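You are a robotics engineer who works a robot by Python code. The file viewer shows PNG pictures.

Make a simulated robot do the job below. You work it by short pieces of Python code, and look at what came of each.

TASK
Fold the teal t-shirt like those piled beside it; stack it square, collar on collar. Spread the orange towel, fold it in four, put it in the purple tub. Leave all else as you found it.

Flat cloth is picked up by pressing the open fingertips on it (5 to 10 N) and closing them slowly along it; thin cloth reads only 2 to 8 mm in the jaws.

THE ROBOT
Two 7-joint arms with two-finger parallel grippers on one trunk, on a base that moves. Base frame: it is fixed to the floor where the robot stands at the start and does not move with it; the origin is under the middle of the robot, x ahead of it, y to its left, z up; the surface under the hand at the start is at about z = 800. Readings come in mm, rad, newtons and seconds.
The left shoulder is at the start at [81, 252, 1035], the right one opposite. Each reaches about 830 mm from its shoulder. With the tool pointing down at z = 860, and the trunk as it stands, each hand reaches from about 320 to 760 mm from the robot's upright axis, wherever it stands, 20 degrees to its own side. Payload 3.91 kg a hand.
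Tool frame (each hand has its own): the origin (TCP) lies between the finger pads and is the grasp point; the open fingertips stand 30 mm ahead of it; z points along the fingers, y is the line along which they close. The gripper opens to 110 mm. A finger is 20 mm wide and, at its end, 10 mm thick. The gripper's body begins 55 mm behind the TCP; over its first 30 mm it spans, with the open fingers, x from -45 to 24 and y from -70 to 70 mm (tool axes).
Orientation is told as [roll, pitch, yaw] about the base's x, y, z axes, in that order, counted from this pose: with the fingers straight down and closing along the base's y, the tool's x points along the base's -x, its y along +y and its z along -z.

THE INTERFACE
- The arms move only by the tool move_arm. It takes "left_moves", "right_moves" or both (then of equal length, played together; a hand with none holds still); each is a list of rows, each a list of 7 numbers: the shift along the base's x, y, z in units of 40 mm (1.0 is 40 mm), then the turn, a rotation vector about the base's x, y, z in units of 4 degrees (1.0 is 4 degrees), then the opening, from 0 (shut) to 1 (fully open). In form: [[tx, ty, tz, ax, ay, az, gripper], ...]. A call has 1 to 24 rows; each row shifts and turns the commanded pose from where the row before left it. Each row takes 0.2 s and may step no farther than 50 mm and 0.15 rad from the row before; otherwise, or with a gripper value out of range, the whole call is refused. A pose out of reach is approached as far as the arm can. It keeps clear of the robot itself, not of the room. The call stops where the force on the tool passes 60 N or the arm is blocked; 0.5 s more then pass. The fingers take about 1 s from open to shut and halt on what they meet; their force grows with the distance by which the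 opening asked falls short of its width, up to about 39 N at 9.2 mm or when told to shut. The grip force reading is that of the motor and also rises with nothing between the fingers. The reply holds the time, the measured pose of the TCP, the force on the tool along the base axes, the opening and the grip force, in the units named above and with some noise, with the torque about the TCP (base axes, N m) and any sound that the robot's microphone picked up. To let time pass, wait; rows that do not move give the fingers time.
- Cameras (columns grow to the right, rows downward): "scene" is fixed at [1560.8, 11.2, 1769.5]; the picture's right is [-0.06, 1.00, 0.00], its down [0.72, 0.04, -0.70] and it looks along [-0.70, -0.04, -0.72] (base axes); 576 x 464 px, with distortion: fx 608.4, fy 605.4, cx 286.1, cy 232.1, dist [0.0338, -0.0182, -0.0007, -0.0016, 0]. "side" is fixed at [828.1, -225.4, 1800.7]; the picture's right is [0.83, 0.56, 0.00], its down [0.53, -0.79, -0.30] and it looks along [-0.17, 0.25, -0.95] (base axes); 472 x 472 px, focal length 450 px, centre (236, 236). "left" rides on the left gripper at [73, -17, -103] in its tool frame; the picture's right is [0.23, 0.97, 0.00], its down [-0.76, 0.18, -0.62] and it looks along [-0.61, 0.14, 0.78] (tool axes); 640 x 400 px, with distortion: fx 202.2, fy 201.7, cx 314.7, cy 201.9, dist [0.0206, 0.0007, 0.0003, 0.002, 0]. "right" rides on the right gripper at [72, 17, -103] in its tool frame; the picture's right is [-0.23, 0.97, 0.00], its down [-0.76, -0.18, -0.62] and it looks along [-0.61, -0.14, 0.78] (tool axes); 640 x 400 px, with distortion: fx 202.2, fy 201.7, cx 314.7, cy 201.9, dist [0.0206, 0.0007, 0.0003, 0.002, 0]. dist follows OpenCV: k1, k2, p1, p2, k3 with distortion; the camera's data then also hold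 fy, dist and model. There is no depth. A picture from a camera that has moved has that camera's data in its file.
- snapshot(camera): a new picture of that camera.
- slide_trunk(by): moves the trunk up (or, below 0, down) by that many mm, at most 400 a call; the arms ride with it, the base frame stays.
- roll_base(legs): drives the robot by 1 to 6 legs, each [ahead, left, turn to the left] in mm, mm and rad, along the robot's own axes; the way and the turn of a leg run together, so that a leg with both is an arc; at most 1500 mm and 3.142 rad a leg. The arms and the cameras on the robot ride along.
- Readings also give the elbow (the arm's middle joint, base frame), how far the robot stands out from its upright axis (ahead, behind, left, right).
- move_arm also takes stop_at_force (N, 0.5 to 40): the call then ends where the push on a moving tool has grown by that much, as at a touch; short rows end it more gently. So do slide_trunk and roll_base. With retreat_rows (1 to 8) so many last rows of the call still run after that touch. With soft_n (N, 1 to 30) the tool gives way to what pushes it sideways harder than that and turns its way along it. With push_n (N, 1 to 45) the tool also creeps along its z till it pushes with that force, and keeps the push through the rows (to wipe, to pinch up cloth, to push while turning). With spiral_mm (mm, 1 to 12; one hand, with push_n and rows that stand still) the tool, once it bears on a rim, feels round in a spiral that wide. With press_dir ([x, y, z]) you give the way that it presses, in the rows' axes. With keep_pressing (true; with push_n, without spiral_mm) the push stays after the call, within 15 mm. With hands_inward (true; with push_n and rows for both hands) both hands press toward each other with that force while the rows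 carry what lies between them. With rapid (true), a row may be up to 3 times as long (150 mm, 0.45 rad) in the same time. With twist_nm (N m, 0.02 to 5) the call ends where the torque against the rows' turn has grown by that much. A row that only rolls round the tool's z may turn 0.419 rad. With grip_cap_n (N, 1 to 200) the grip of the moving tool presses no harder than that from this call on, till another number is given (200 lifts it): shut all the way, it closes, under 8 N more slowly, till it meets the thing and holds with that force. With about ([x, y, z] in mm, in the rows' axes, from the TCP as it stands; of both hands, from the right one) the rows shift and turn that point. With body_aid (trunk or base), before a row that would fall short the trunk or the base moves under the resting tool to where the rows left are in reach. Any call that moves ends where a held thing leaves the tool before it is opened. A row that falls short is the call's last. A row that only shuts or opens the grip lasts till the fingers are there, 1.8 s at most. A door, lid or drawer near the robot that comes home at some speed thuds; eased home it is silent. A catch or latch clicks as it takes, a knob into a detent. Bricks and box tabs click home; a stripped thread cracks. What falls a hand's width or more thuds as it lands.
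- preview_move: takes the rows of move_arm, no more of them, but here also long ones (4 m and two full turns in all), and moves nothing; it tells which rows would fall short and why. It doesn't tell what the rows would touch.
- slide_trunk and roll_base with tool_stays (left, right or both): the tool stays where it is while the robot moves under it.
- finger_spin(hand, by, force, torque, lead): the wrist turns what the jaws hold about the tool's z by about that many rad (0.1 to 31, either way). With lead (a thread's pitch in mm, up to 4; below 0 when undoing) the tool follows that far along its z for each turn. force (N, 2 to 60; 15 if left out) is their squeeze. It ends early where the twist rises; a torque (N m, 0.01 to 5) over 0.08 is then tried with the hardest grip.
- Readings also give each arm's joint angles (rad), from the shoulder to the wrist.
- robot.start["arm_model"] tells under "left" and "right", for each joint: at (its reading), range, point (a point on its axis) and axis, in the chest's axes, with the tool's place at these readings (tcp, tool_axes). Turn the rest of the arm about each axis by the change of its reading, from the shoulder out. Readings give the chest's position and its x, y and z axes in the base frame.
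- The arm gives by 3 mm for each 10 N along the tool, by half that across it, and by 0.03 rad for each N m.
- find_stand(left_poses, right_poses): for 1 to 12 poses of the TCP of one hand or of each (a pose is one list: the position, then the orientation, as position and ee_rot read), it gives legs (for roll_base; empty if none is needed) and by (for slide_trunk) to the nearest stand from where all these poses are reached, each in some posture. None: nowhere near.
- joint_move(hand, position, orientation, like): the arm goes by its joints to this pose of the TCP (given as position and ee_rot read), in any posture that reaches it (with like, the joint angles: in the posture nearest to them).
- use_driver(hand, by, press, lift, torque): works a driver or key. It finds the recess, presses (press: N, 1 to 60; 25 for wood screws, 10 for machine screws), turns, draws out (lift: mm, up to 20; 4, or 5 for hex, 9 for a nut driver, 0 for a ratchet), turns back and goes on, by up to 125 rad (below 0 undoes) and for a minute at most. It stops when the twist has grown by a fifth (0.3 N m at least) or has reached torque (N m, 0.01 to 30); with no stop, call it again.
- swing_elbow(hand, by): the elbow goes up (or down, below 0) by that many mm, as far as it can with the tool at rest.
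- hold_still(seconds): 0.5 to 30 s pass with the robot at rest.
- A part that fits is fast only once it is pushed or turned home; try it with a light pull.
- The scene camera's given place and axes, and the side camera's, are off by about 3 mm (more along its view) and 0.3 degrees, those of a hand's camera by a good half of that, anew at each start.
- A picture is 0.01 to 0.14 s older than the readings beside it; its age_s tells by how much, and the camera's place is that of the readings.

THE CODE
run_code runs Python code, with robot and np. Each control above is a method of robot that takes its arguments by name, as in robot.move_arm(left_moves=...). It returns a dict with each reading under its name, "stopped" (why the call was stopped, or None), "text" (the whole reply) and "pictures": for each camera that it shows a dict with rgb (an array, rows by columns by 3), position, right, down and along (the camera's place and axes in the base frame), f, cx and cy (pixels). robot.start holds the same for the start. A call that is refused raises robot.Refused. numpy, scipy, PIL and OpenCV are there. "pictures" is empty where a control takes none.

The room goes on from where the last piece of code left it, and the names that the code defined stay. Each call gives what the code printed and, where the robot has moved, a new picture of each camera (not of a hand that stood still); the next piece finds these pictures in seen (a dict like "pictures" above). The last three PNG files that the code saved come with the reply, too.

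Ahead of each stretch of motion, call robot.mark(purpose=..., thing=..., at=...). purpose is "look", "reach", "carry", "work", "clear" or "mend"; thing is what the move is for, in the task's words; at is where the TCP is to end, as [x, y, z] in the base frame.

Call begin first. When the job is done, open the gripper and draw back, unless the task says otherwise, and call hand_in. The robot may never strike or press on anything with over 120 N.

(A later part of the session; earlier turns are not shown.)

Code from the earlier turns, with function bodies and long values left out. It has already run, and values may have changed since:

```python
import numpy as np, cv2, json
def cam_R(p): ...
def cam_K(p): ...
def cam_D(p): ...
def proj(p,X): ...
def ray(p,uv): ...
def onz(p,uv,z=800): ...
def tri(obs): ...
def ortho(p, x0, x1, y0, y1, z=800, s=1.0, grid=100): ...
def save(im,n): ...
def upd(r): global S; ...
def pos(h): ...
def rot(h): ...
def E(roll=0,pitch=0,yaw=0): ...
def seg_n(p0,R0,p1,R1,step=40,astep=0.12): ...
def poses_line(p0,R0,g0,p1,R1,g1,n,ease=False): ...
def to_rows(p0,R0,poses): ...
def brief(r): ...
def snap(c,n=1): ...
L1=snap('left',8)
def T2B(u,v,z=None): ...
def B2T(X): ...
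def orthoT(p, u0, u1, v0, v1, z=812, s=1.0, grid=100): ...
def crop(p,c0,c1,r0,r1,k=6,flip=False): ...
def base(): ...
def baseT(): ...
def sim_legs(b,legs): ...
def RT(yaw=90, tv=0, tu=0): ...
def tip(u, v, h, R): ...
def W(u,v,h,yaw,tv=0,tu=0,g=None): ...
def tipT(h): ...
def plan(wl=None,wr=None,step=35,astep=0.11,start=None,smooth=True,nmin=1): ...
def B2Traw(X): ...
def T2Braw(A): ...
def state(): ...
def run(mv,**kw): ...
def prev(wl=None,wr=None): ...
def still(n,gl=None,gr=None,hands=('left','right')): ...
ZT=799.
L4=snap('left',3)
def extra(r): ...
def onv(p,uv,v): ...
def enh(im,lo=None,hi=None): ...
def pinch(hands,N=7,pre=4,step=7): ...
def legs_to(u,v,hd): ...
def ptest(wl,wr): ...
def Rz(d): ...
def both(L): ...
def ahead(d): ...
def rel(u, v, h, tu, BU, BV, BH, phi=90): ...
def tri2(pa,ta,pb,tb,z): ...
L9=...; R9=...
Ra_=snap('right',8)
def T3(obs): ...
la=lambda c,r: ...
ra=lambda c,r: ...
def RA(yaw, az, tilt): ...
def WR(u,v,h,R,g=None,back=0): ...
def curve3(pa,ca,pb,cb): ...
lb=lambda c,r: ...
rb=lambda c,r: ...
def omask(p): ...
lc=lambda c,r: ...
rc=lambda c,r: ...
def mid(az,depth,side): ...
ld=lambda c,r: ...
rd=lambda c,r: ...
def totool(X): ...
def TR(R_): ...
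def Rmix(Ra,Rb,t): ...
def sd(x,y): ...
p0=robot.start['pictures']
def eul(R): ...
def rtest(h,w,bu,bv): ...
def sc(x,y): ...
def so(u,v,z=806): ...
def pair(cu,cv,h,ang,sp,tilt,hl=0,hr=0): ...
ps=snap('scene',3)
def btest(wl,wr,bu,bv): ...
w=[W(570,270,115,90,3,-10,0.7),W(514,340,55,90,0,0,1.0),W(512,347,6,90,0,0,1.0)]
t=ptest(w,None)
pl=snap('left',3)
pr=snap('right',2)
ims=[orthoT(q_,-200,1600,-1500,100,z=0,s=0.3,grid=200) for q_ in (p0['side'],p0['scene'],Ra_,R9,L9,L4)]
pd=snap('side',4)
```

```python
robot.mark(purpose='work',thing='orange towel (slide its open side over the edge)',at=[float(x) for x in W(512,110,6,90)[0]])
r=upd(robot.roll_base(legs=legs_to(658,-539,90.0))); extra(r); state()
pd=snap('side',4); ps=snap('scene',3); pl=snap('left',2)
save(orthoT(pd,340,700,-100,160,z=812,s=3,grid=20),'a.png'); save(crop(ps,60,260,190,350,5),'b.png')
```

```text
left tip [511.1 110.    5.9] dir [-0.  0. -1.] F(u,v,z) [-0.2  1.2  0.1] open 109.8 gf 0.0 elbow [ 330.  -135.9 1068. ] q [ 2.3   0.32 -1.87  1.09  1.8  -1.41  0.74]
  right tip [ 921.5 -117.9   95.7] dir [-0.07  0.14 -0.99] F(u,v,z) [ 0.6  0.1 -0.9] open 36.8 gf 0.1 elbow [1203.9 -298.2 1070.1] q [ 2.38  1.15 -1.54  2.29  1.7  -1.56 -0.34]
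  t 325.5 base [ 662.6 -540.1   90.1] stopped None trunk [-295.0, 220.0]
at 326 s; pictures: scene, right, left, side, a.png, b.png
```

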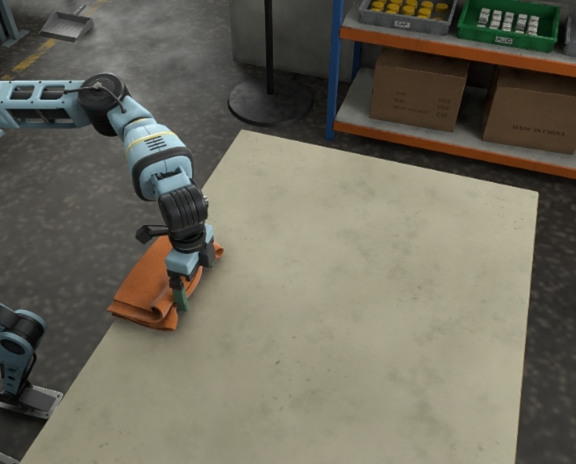

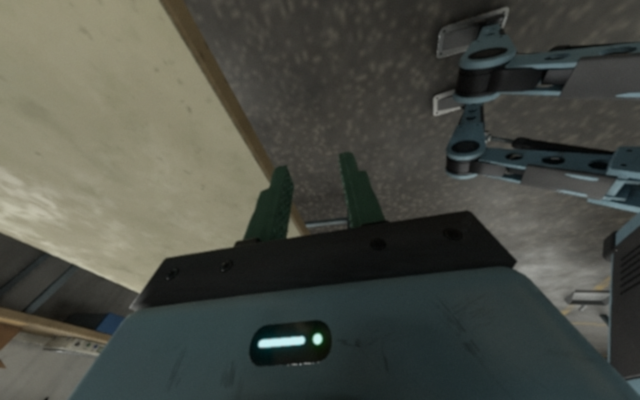

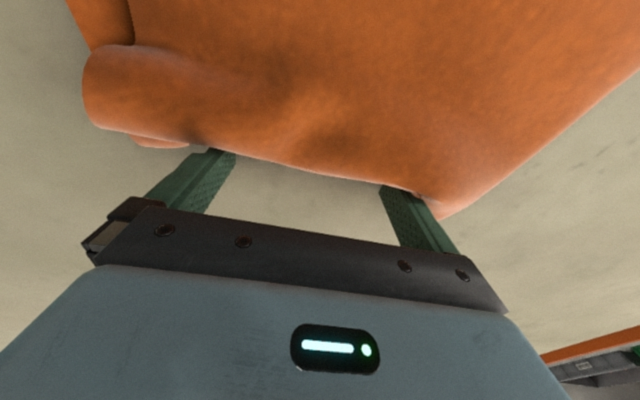

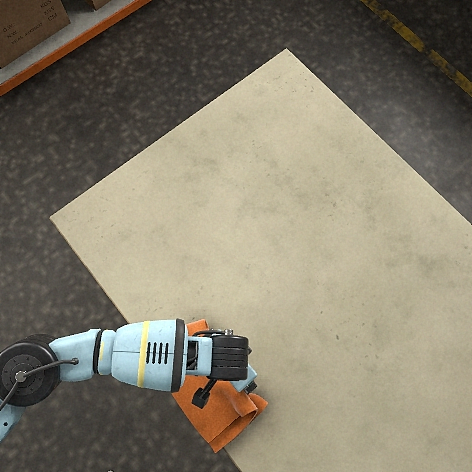

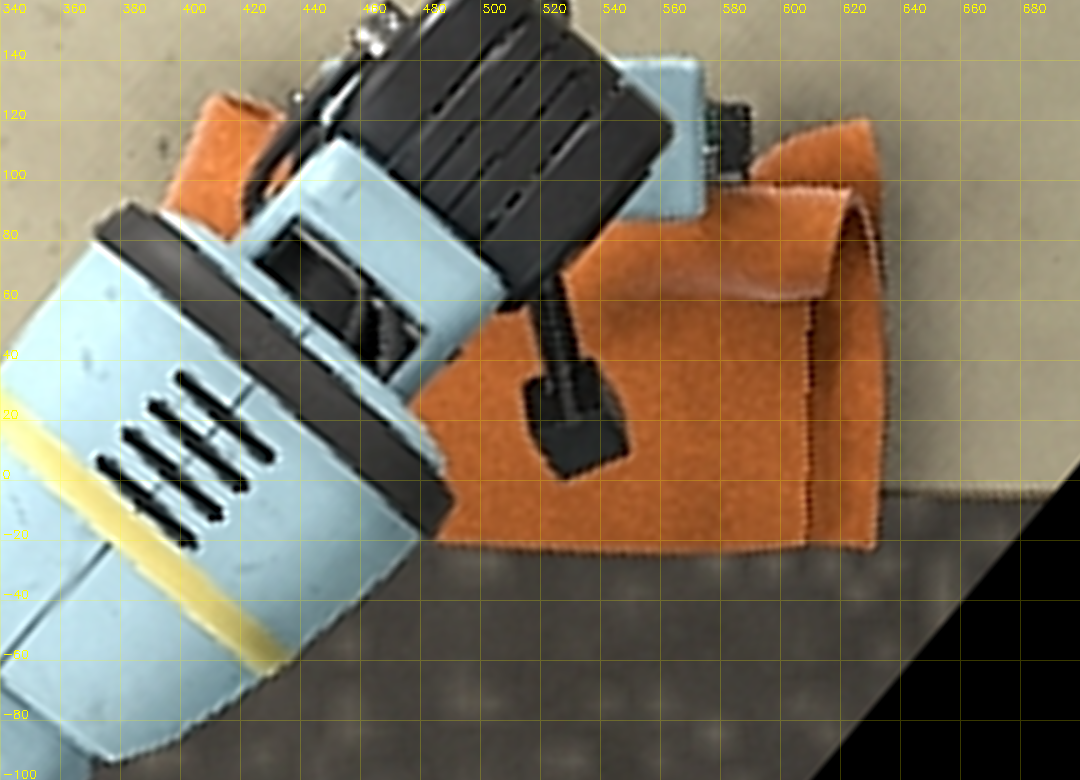

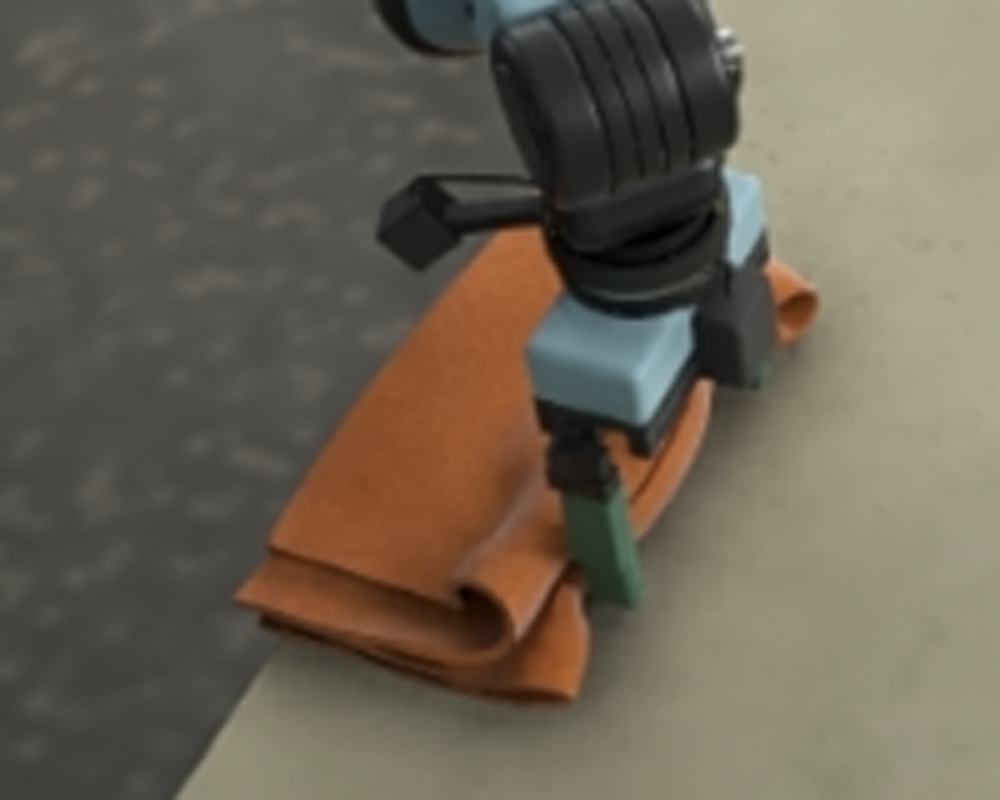

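```python
w=[W(509,91,6,90,0,0,1.0)]
assert 'every' in ptest(w,None)
r=run(plan(w,None,step=8))
RGL=RT(0,42,4); RGR=RT(180,42,-4)
wl=[W(509,108,14,90,0,0,1.0),W(495,100,80,80,5,0,0.9),W(430,0,115,30,25,2,0.6),WR(415,-10,5,RGL,0.5,back=85)]
wr=[W(900,-112,98,175,10,-4,0.35),W(840,-100,105,177,16,-4,0.4),W(730,-80,100,180,28,-4,0.48),WR(600,-10,5,RGR,0.5,back=85)]
t=ptest(wl,wr); print(t)
if 'every' in t:
    robot.mark(purpose='reach',thing='orange towel (overhanging side, all four layers)',at=[float(x) for x in WR(595,-8,5,RGR)[0]])
    r=run(plan(wl,wr,step=32,astep=0.125))
    pd=snap('side',4); ps=snap('scene',3); pl=snap('left',3); pr=snap('right',3)
    save(orthoT(pd,340,700,-100,160,z=812,s=3,grid=20),'a.png'); save(crop(ps,40,260,170,350,5),'b.png')
    save(np.hstack([crop(pl,200,500,40,240,3),crop(pr,140,440,40,240,3)]),'c.png')
```

```text
left tip [508.5  91.7   5.6] dir [-0.  0. -1.] F(u,v,z) [-0.1  1.1 -0.1] open 109.8 gf 0.1 elbow [ 312.  -142.  1071.9] q [ 2.31  0.38 -1.87  1.22  1.78 -1.4   0.8 ]
  right tip [ 921.5 -117.7   95.5] dir [-0.07  0.14 -0.99] F(u,v,z) [ 0.4  0.1 -1. ] open 36.8 gf 0.1 elbow [1203.9 -298.2 1070.1] q [ 2.38  1.15 -1.54  2.29  1.7  -1.56 -0.34]
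  t 326.4 base [ 662.5 -540.    90.1] stopped None trunk [-295.0, 220.0]
left : row 4 (row 4: joint 4 at its end (1 is at the shoulder); short by 9.0 mm and 0.052 rad
at 326 s; pictures: scene, left, side
```

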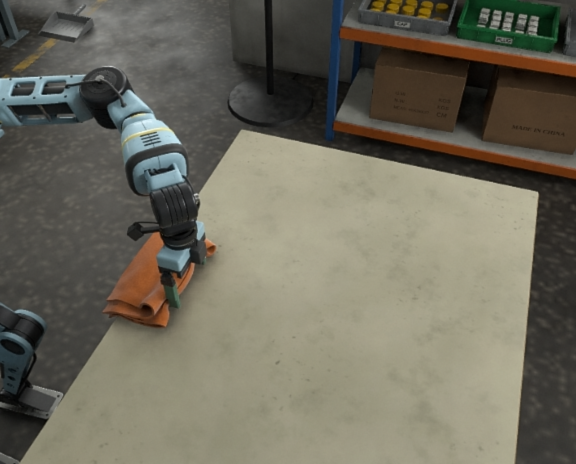

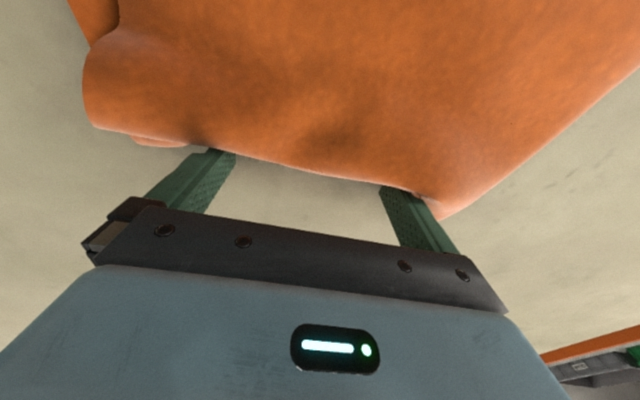

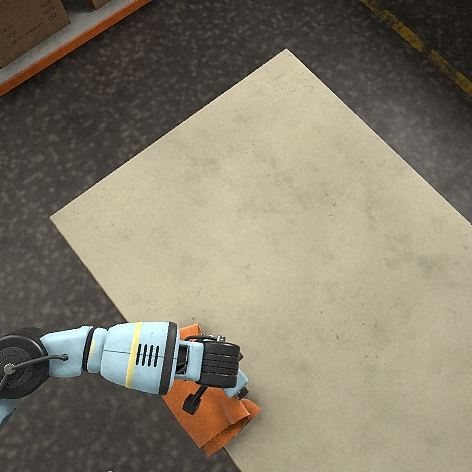

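```python
RGL=RT(0,43,4); RGR=RT(180,43,-4)
wl=[W(509,110,16,90,0,0,1.0),W(495,100,82,80,5,0,1.0),W(430,10,112,30,24,2,0.85),W(412,-48,68,0,38,4,0.77)]
wr=[W(900,-112,98,175,10,-4,0.4),W(840,-100,105,177,16,-4,0.5),W(730,-80,100,180,28,-4,0.65),W(604,-52,68,180,40,-4,0.77)]
t=ptest(wl+[WR(415,-10,7,RGL)],wr+[WR(592,-10,7,RGR)]); print(t)
if 'every' in t:
    robot.mark(purpose='reach',thing='orange towel (overhanging side, all four layers)',at=[float(x) for x in WR(595,-8,5,RGR)[0]])
    r=run(plan(wl,wr,step=32,astep=0.125))
    pd=snap('side',4); ps=snap('scene',3); pl=snap('left',3); pr=snap('right',3)
    save(orthoT(pd,340,700,-100,160,z=812,s=3,grid=20),'a.png'); save(crop(ps,40,260,170,350,5),'b.png')
    save(np.hstack([crop(pl,200,500,40,240,3),crop(pr,140,440,40,240,3)]),'c.png')
```

```text
every row is in reach;
  left tip [413.  -48.3  68.5] dir [ 0.07  0.62 -0.78] F(u,v,z) [0.8 0.2 0.6] open 86.0 gf 0.0 elbow [ 116.5 -303.9 1086. ] q [ 2.56  1.14 -1.98  2.45  0.98 -1.19 -0.15]
  right tip [604.2 -52.5  67.7] dir [-0.07  0.64 -0.76] F(u,v,z) [ 0.3 -0.4 -2. ] open 84.8 gf 0.1 elbow [ 915.8 -127.9 1086.1] q [ 2.33  0.1  -1.71  2.01  0.99 -1.57  0.36]
  t 330.9 base [ 662.6 -540.1   90.1] stopped None trunk [-295.0, 220.0]
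at 331 s; pictures: scene, right, left, side, a.png, b.png, c.png
```

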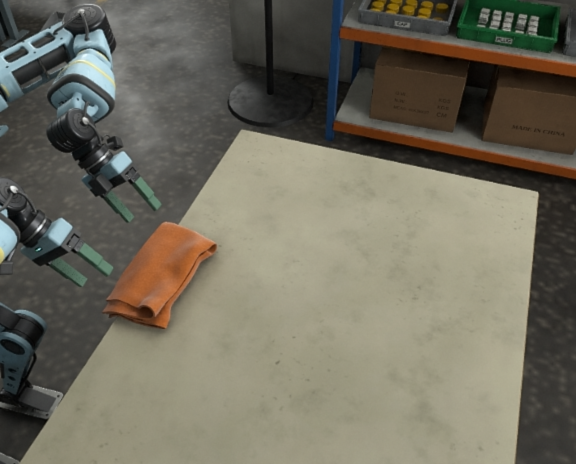

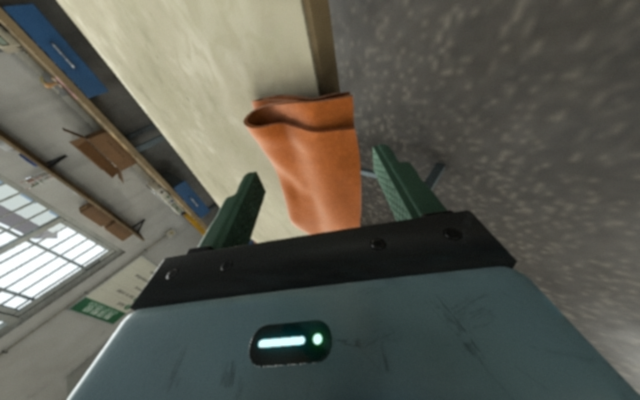

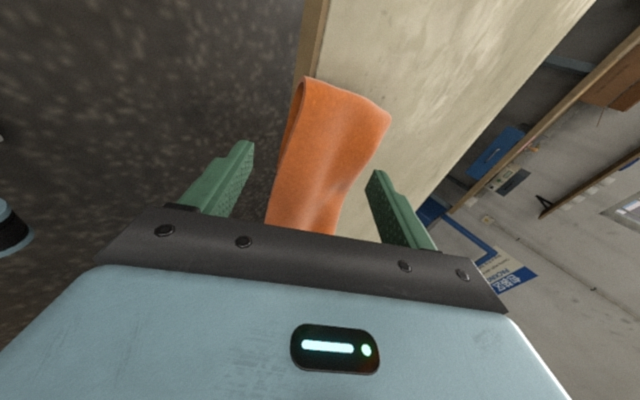

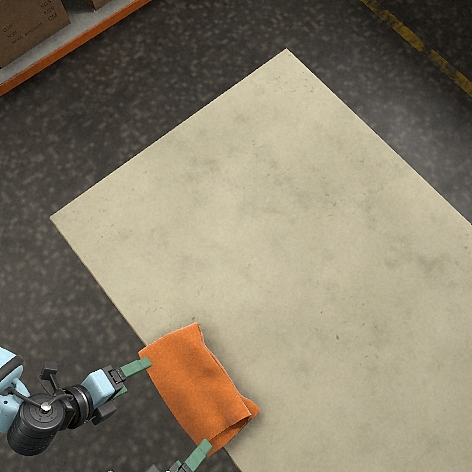

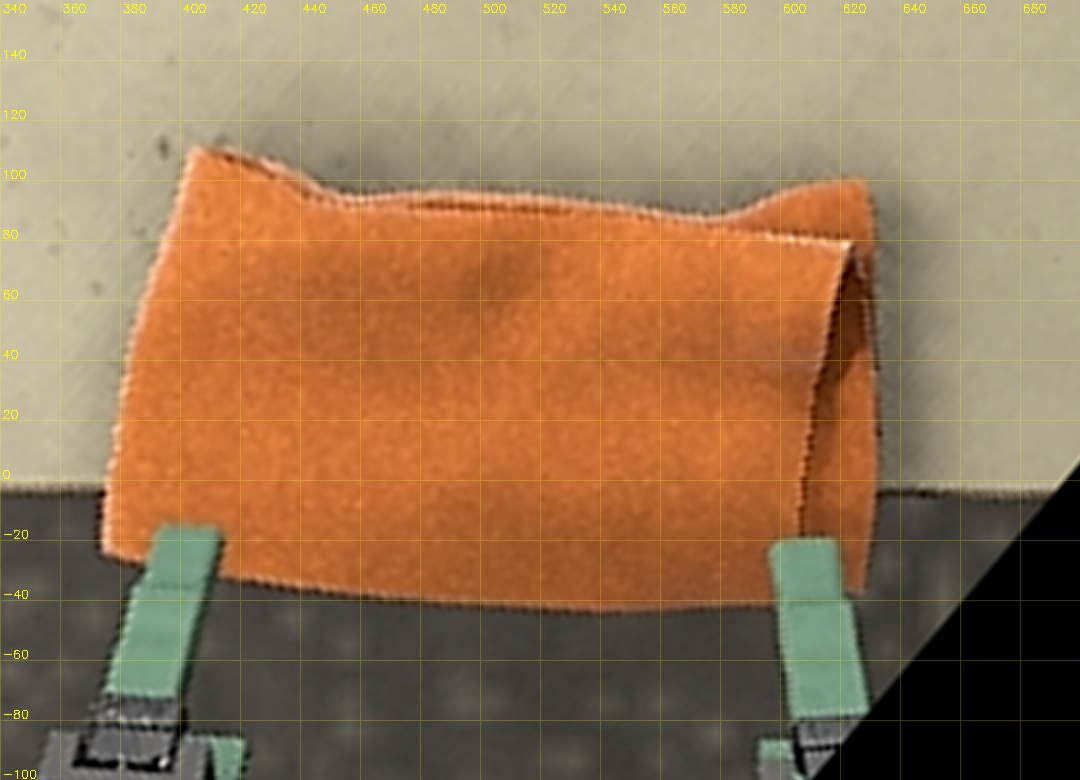

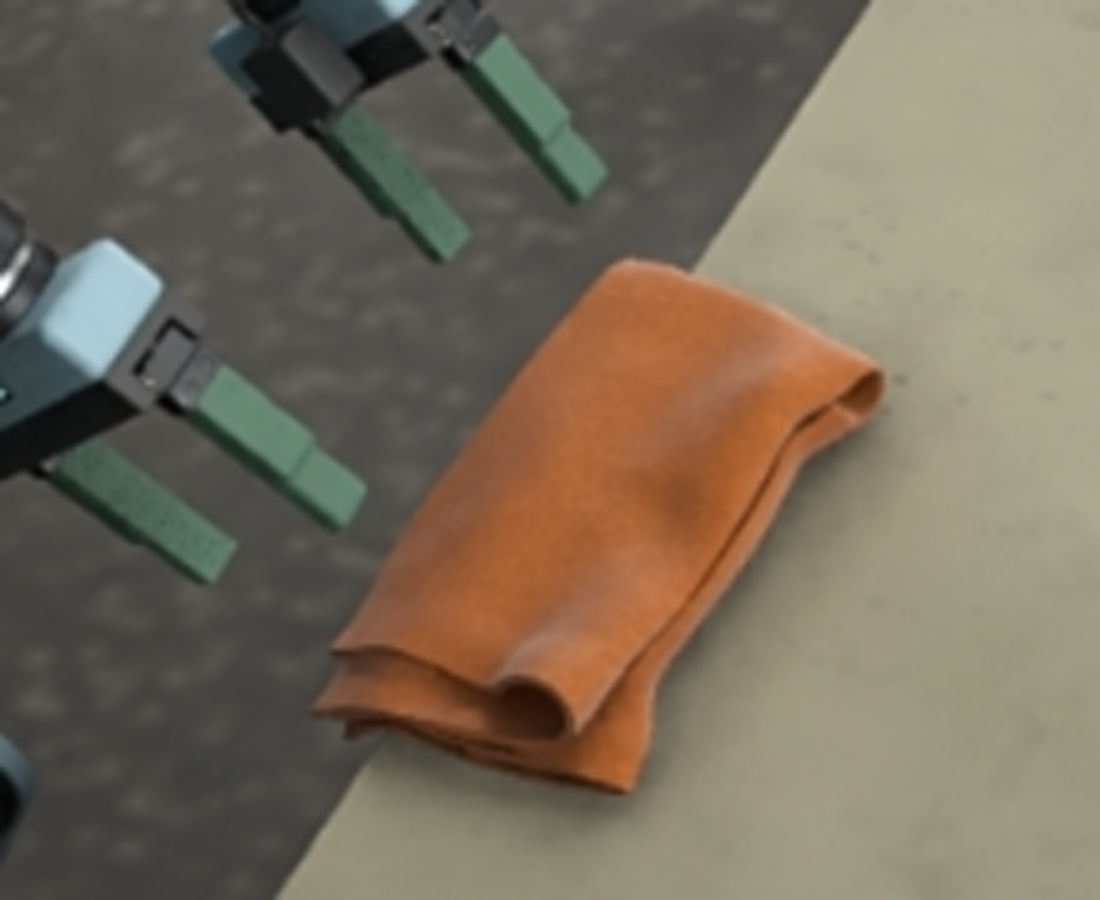

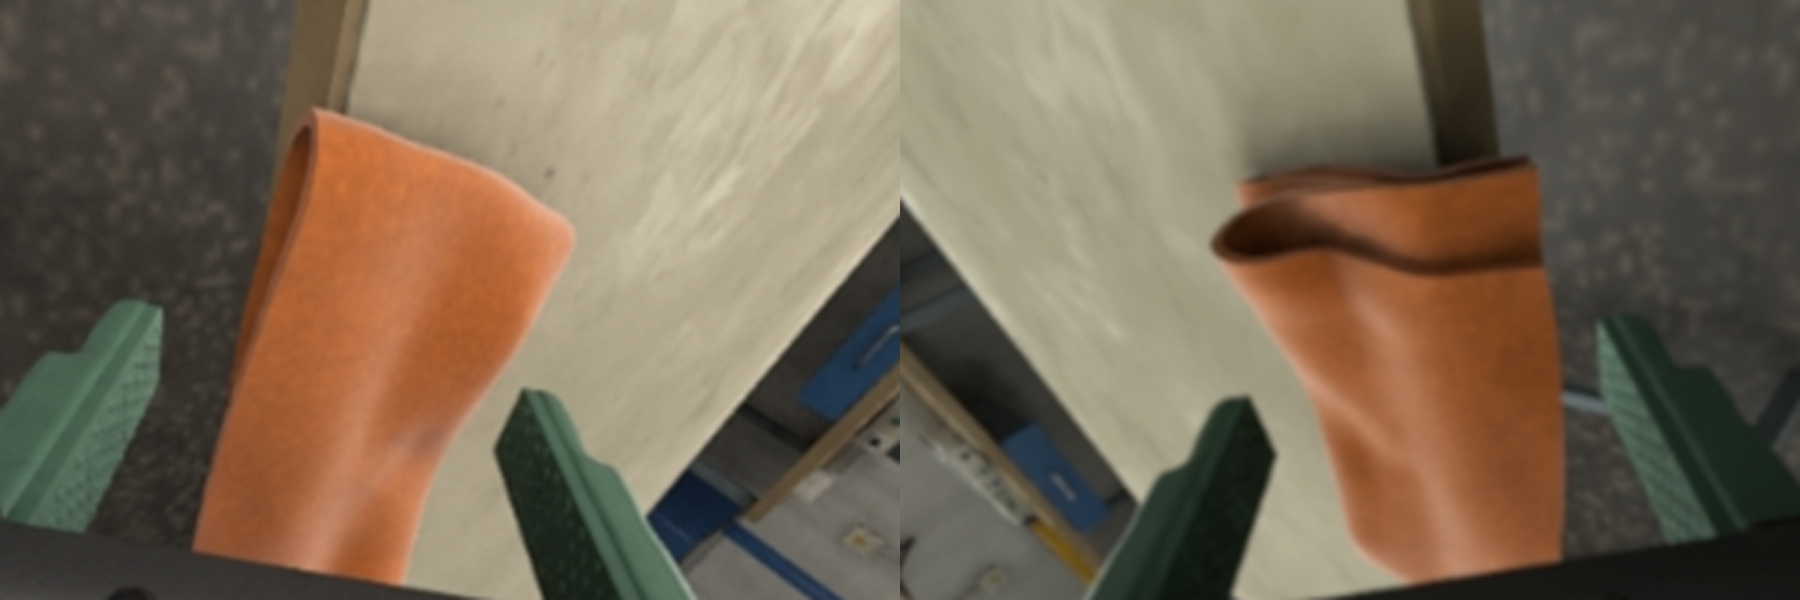

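```python
save(np.hstack([orthoT(pl,320,480,-70,60,z=ZT+1,s=4,grid=10),orthoT(pr,540,700,-70,60,z=ZT+1,s=4,grid=10)]),'a.png')
save(np.hstack([orthoT(pl,320,480,-70,60,z=ZT+14,s=4,grid=10),orthoT(pr,540,700,-70,60,z=ZT+14,s=4,grid=10)]),'b.png')
```

```text
at 331 s; pictures: a.png, b.png
```

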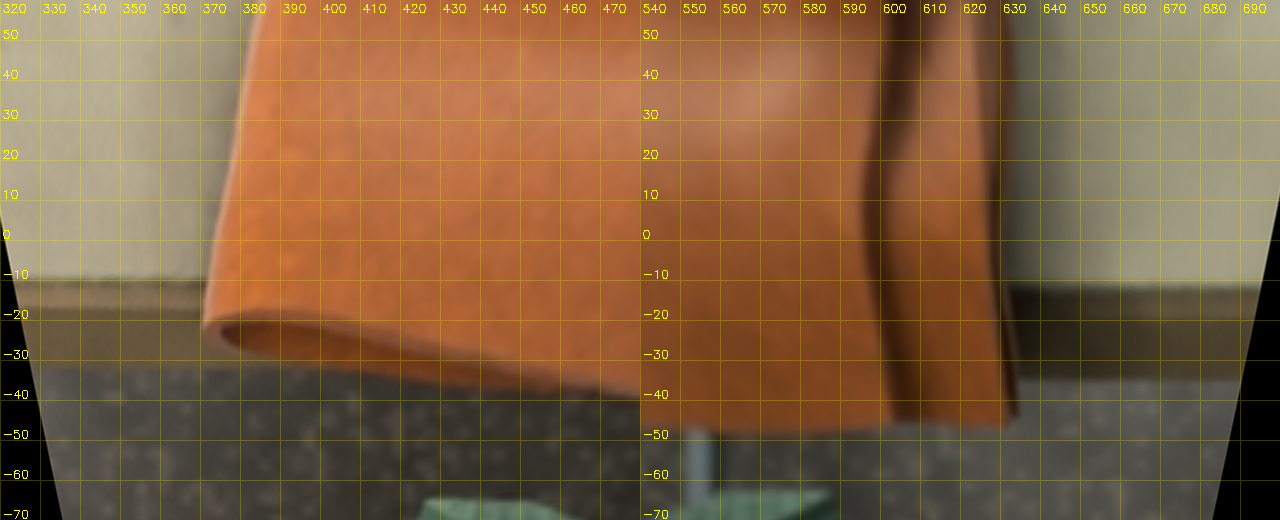

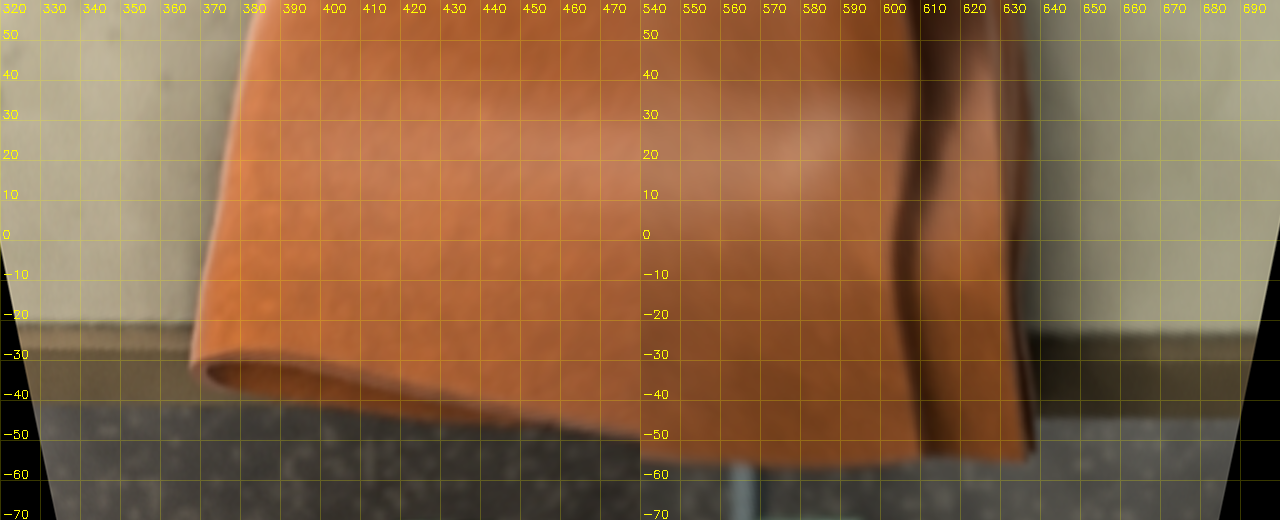

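```python
wl=[WR(403,-8,9,RGL,0.77,back=30),WR(403,-8,9,RGL,0.74)]; wr=[WR(593,-12,9,RGR,0.77,back=30),WR(593,-12,9,RGR,0.77)]
t=ptest(wl,wr); print(t); assert 'every' in t
r=run(plan(wl,wr,step=20))
gs=[0.64,0.53,0.42,0.32,0.23,0.14,0,0]
r=run({'left_moves':[[0,0,0,0,0,0,g] for g in gs],'right_moves':[[0,0,0,0,0,0,g] for g in gs]})
pd=snap('side',3); ps=snap('scene',3); pl=snap('left',3); pr=snap('right',3)
save(crop(ps,40,260,170,350,5),'b.png')
save(np.hstack([crop(pl,220,450,80,240,4),crop(pr,180,410,80,240,4)]),'c.png')
```

```text
every row is in reach;
  left tip [402.5  -7.5   8.2] dir [ 0.07  0.67 -0.74] F(u,v,z) [0.9 0.2 0.7] open 82.8 gf 0.0 elbow [ 121.5 -287.9 1054.9] q [ 2.37  1.11 -2.04  2.32  0.67 -1.06 -0.08]
  right tip [592.5 -10.8   8.8] dir [-0.07  0.68 -0.73] F(u,v,z) [ 0.6 -0.6 -1.9] open 84.8 gf 0.1 elbow [ 903.2 -124.1 1051. ] q [ 2.24  0.06 -1.84  1.87  0.81 -1.45  0.35]
  t 332.2 base [ 662.5 -540.    90.1] stopped None trunk [-295.0, 220.0]
  >> left_mean force: [0.87, 1.15, 2.43]
  >> right_mean force: [-0.05, 0.48, 1.9]
  left tip [402.6  -7.7  10.2] dir [ 0.07  0.68 -0.73] F(u,v,z) [0.4 1.8 3.2] open 8.0 gf 12.8 elbow [ 121.8 -288.8 1055.1] q [ 2.37  1.11 -2.04  2.33  0.66 -1.06 -0.08]
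  right tip [592.1 -10.9  11.4] dir [-0.07  0.69 -0.72] F(u,v,z) [-0.4  1.1  3.5] open 10.0 gf 38.2 elbow [ 903.4 -124.2 1052.1] q [ 2.24  0.06 -1.84  1.87  0.81 -1.46  0.35]
  t 339.9 base [ 662.5 -540.    90.1] stopped None trunk [-295.0, 220.0]
at 340 s; pictures: scene, right, left, side, b.png, c.png
```

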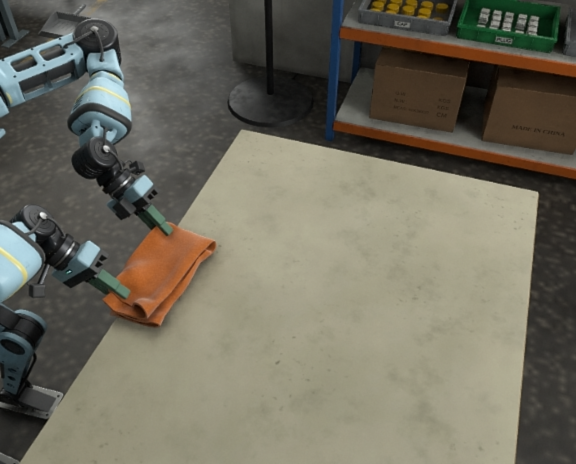

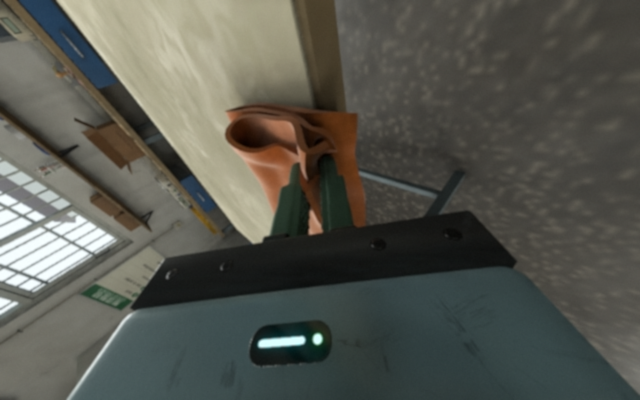

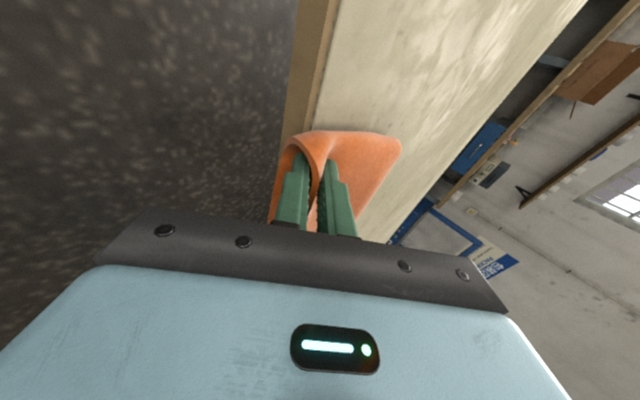

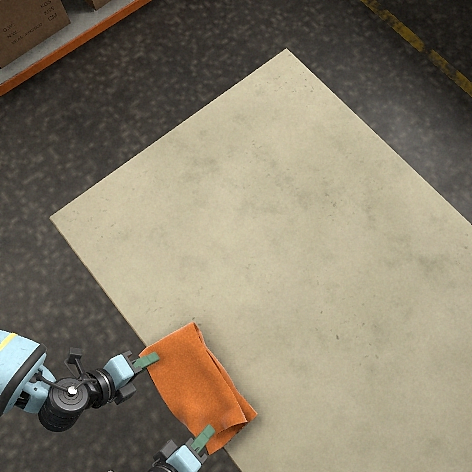

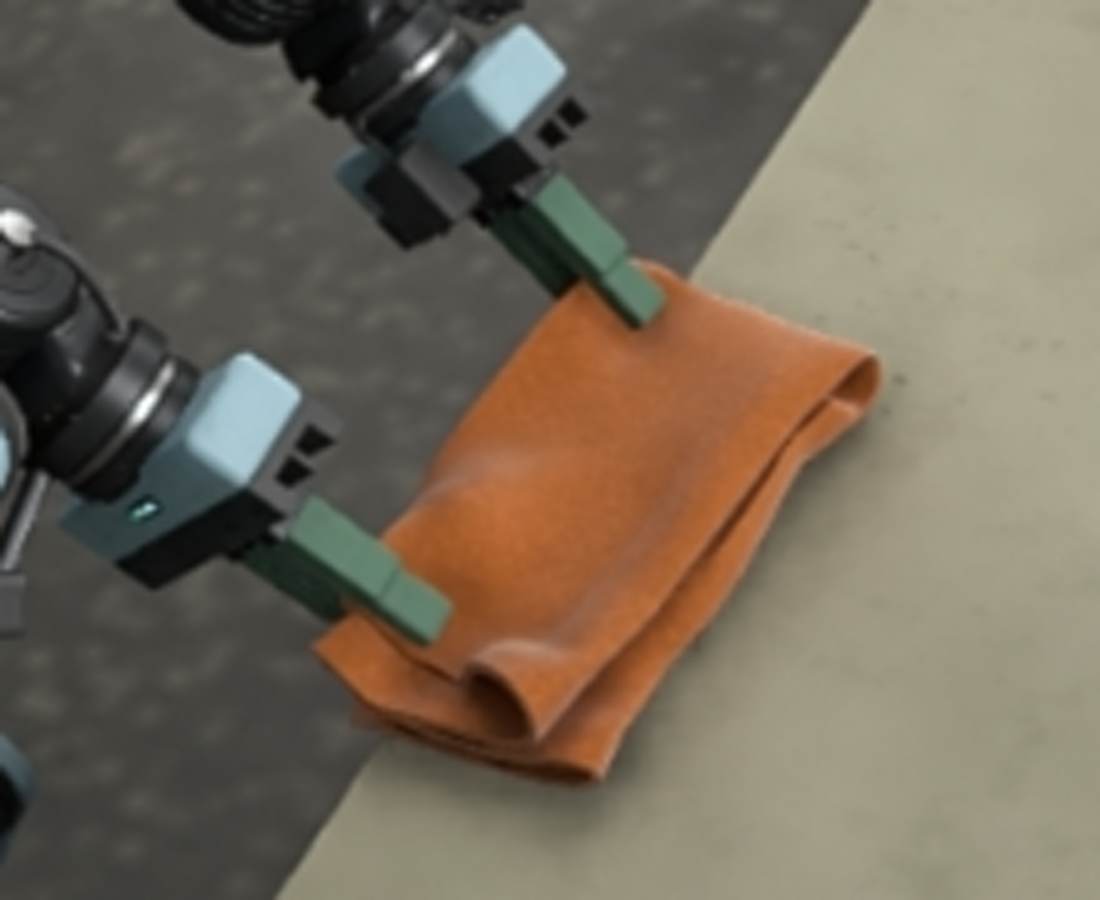

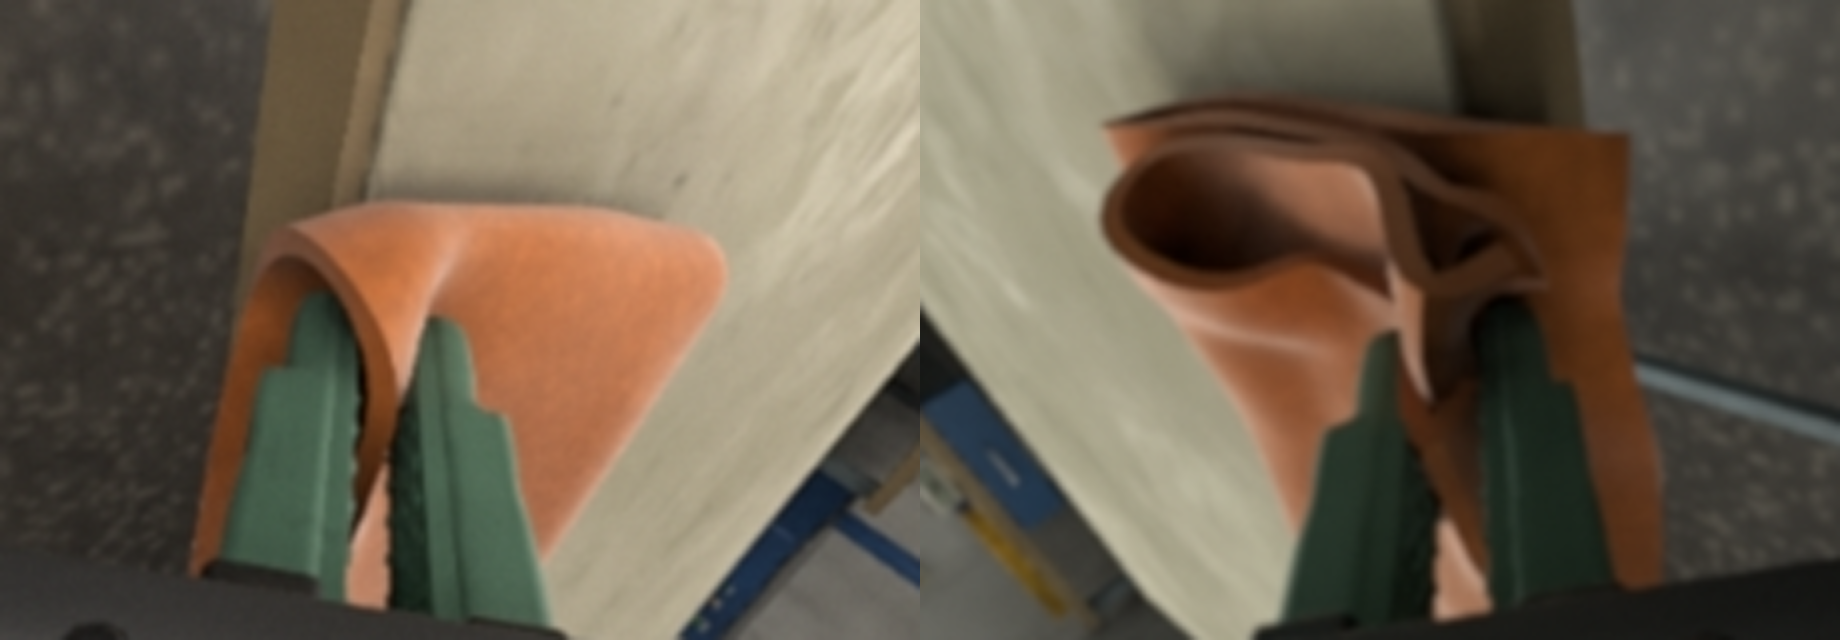

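```python
robot.mark(purpose='mend',thing='orange towel (regrip under the bottom layer)',at=[float(x) for x in WR(593,-12,9,RGR)[0]])
RGL2=RT(0,50,4); RGR2=RT(180,50,-4)
wl=[WR(403,-12,11,RT(0,45,4),0.45),WR(403,-16,4,RGL2,0.9)]; wr=[WR(593,-16,11,RT(180,45,-4),0.45),WR(593,-20,3,RGR2,0.9)]
t=ptest(wl,wr); print(t); assert 'every' in t
r=run(plan(wl,wr,step=5,astep=0.04,nmin=7))
pd=snap('side',3); ps=snap('scene',3); pl=snap('left',3); pr=snap('right',3)
save(crop(ps,70,200,200,340,7),'b.png')
save(np.hstack([crop(pl,190,450,70,240,3),crop(pr,190,450,70,240,3)]),'c.png')
save(orthoT(pd,340,700,-100,160,z=806,s=3,grid=20),'a.png')
```

```text
every row is in reach;
  left tip [403.3 -16.7   2.8] dir [ 0.07  0.76 -0.65] F(u,v,z) [0.6 0.5 0.6] open 99.4 gf 0.0 elbow [ 116.5 -296.7 1038.1] q [ 2.27  1.14 -2.05  2.4   0.4  -1.09  0.04]
  right tip [593.7 -20.3   1.4] dir [-0.07  0.76 -0.65] F(u,v,z) [ 0.5 -0.5 -2.2] open 99.2 gf 0.1 elbow [ 895.1 -124.4 1043. ] q [ 2.22  0.04 -1.9   1.92  0.68 -1.52  0.45]
  t 341.6 base [ 662.5 -540.    90.1] stopped None trunk [-295.0, 220.0]
at 342 s; pictures: scene, right, left, side, b.png, c.png, a.png
```

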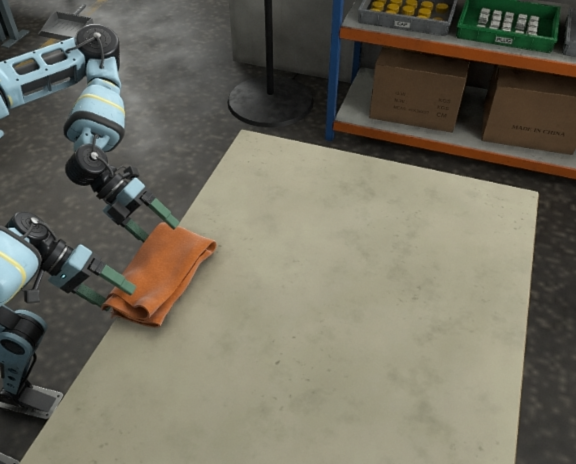

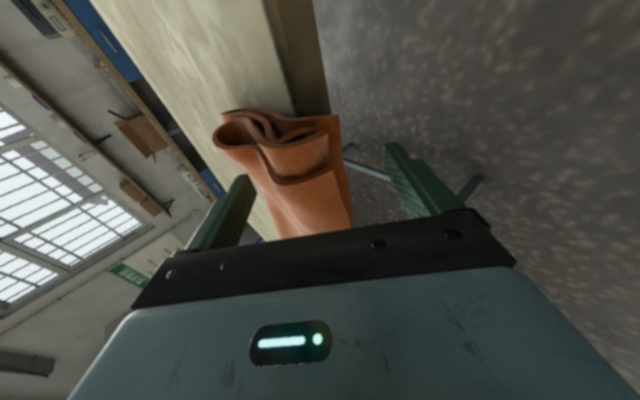

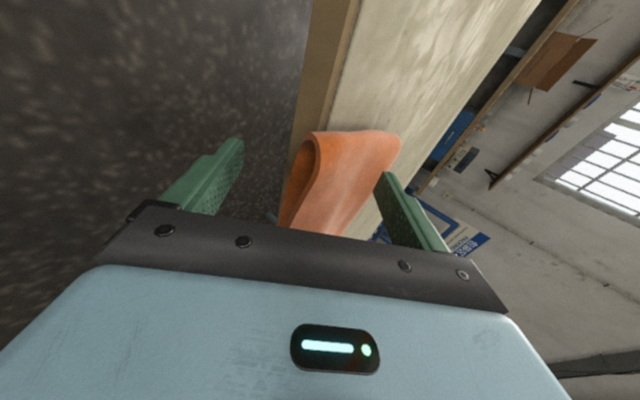

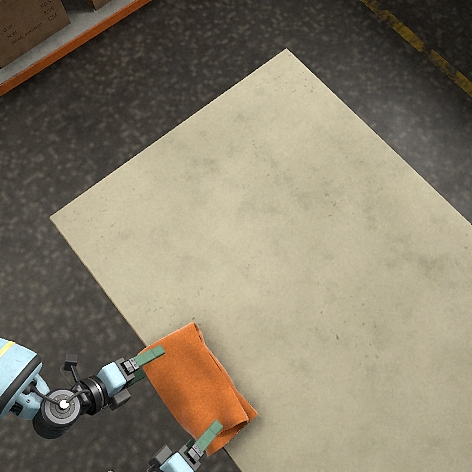

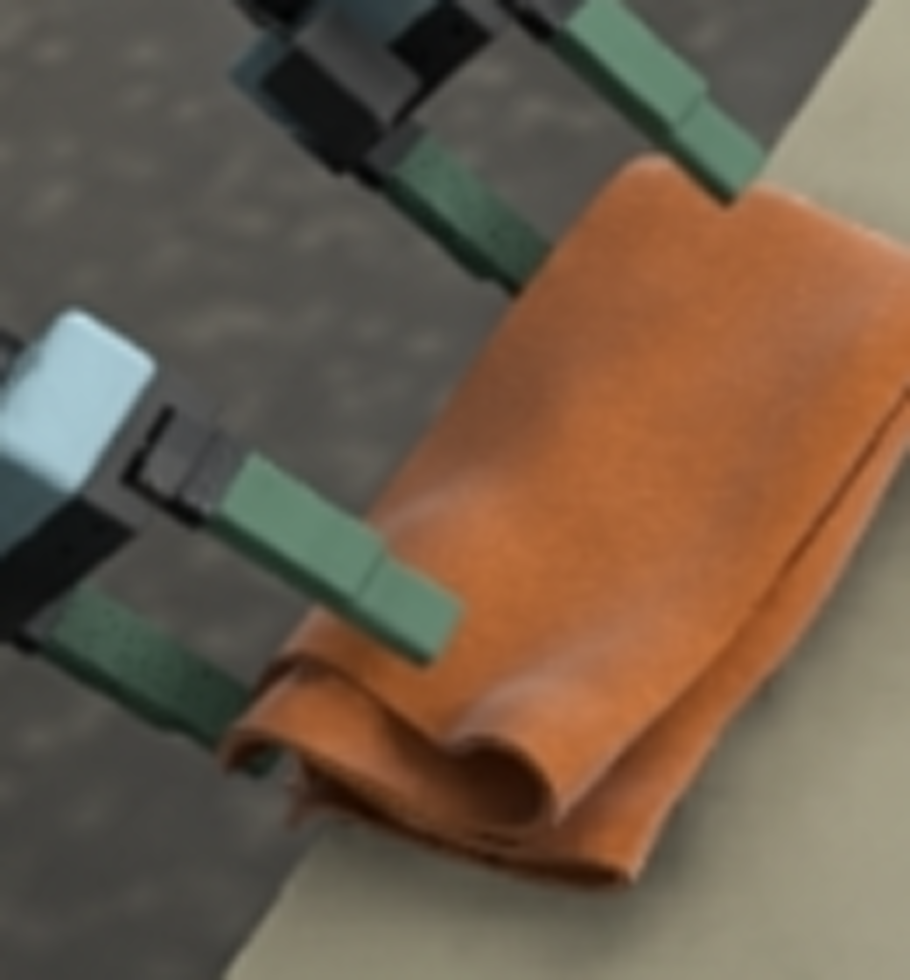

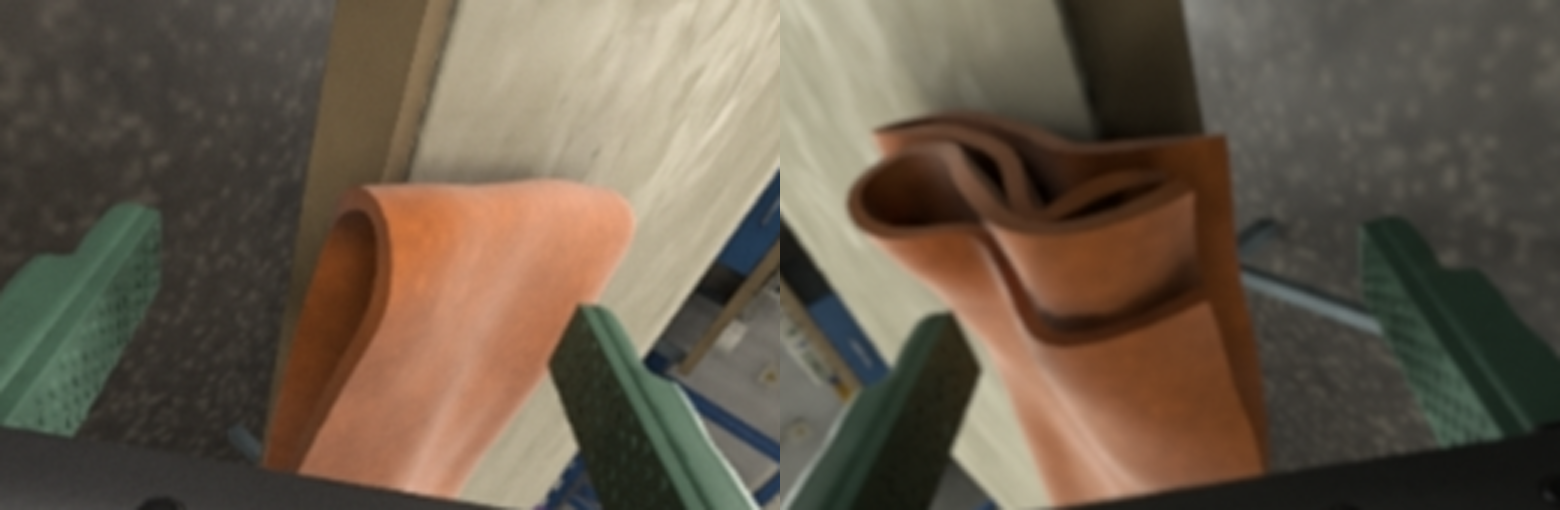

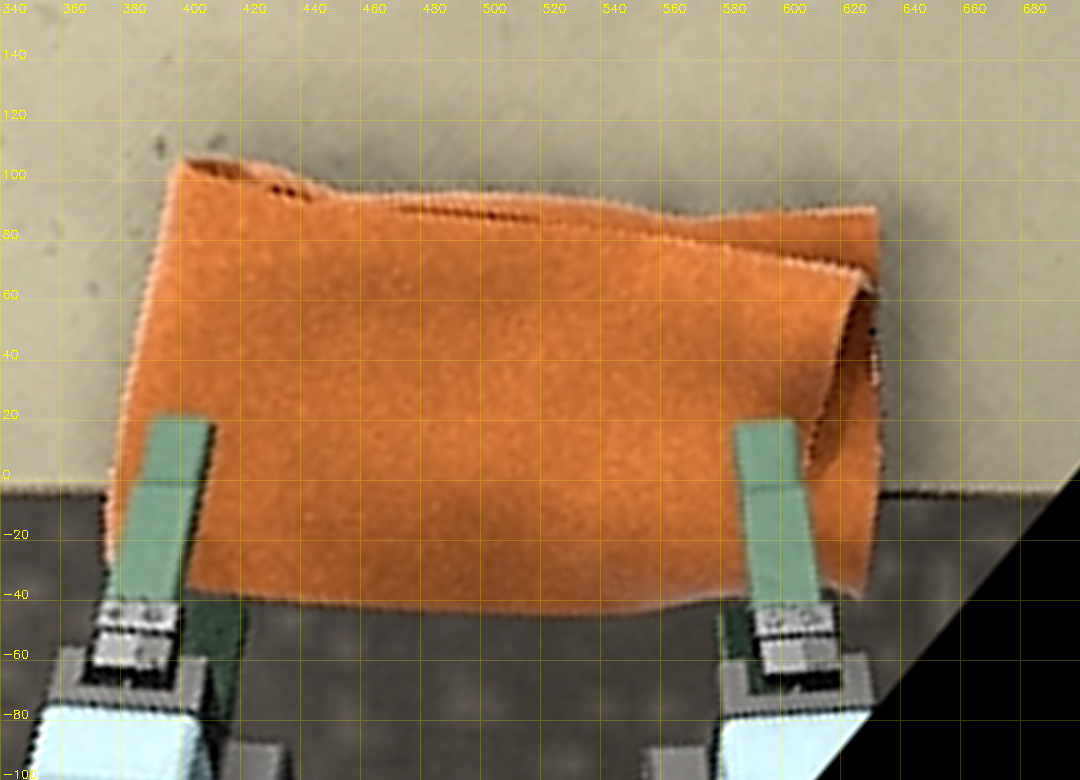

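```python
def LW(u,Lv,Lh,w,t,yaw,tu,g=None):
    y=np.array([np.cos(np.radians(t)),np.sin(np.radians(t))]); c=np.array([Lv,Lh])+w/2*y
    return W(u,c[0],c[1],yaw,t,tu,w/110 if g is None else g)
wl=[LW(403,-38,-36,88,54,0,4),LW(403,-25,-28,72,55,0,4),LW(403,-16,-20,58,55,0,4)]
wr=[LW(592,-42,-48,88,62,180,-4),LW(592,-29,-42,65,68,180,-4),LW(592,-19,-25,43,68,180,-4)]
t=ptest(wl,wr); print(t); assert 'every' in t
r=run(plan(wl,wr,step=6,astep=0.06,nmin=9))
ps=snap('scene',3); pl=snap('left',3); pr=snap('right',3)
save(crop(ps,70,200,200,340,7),'b.png')
save(np.hstack([crop(pl,210,430,80,240,4),crop(pr,210,430,80,240,4)]),'c.png')
```

```text
every row is in reach;
  left tip [402.9   0.7   3.9] dir [ 0.07  0.82 -0.57] F(u,v,z) [0.8 0.5 0.9] open 58.4 gf 0.0 elbow [ 119.2 -290.5 1033. ] q [ 2.24  1.12 -2.06  2.36  0.24 -1.08  0.11]
  right tip [591.4 -12.6  -5.3] dir [-0.07  0.93 -0.37] F(u,v,z) [-0.9 -2.3 -0.1] open 43.2 gf 0.8 elbow [ 859.6 -128.2 1029. ] q [ 2.19 -0.08 -2.1   1.91  0.35 -1.68  0.64]
  t 343.8 base [ 662.5 -540.    90.1] stopped None trunk [-295.0, 220.0]
at 344 s; pictures: scene, right, left, side, b.png, c.png
```

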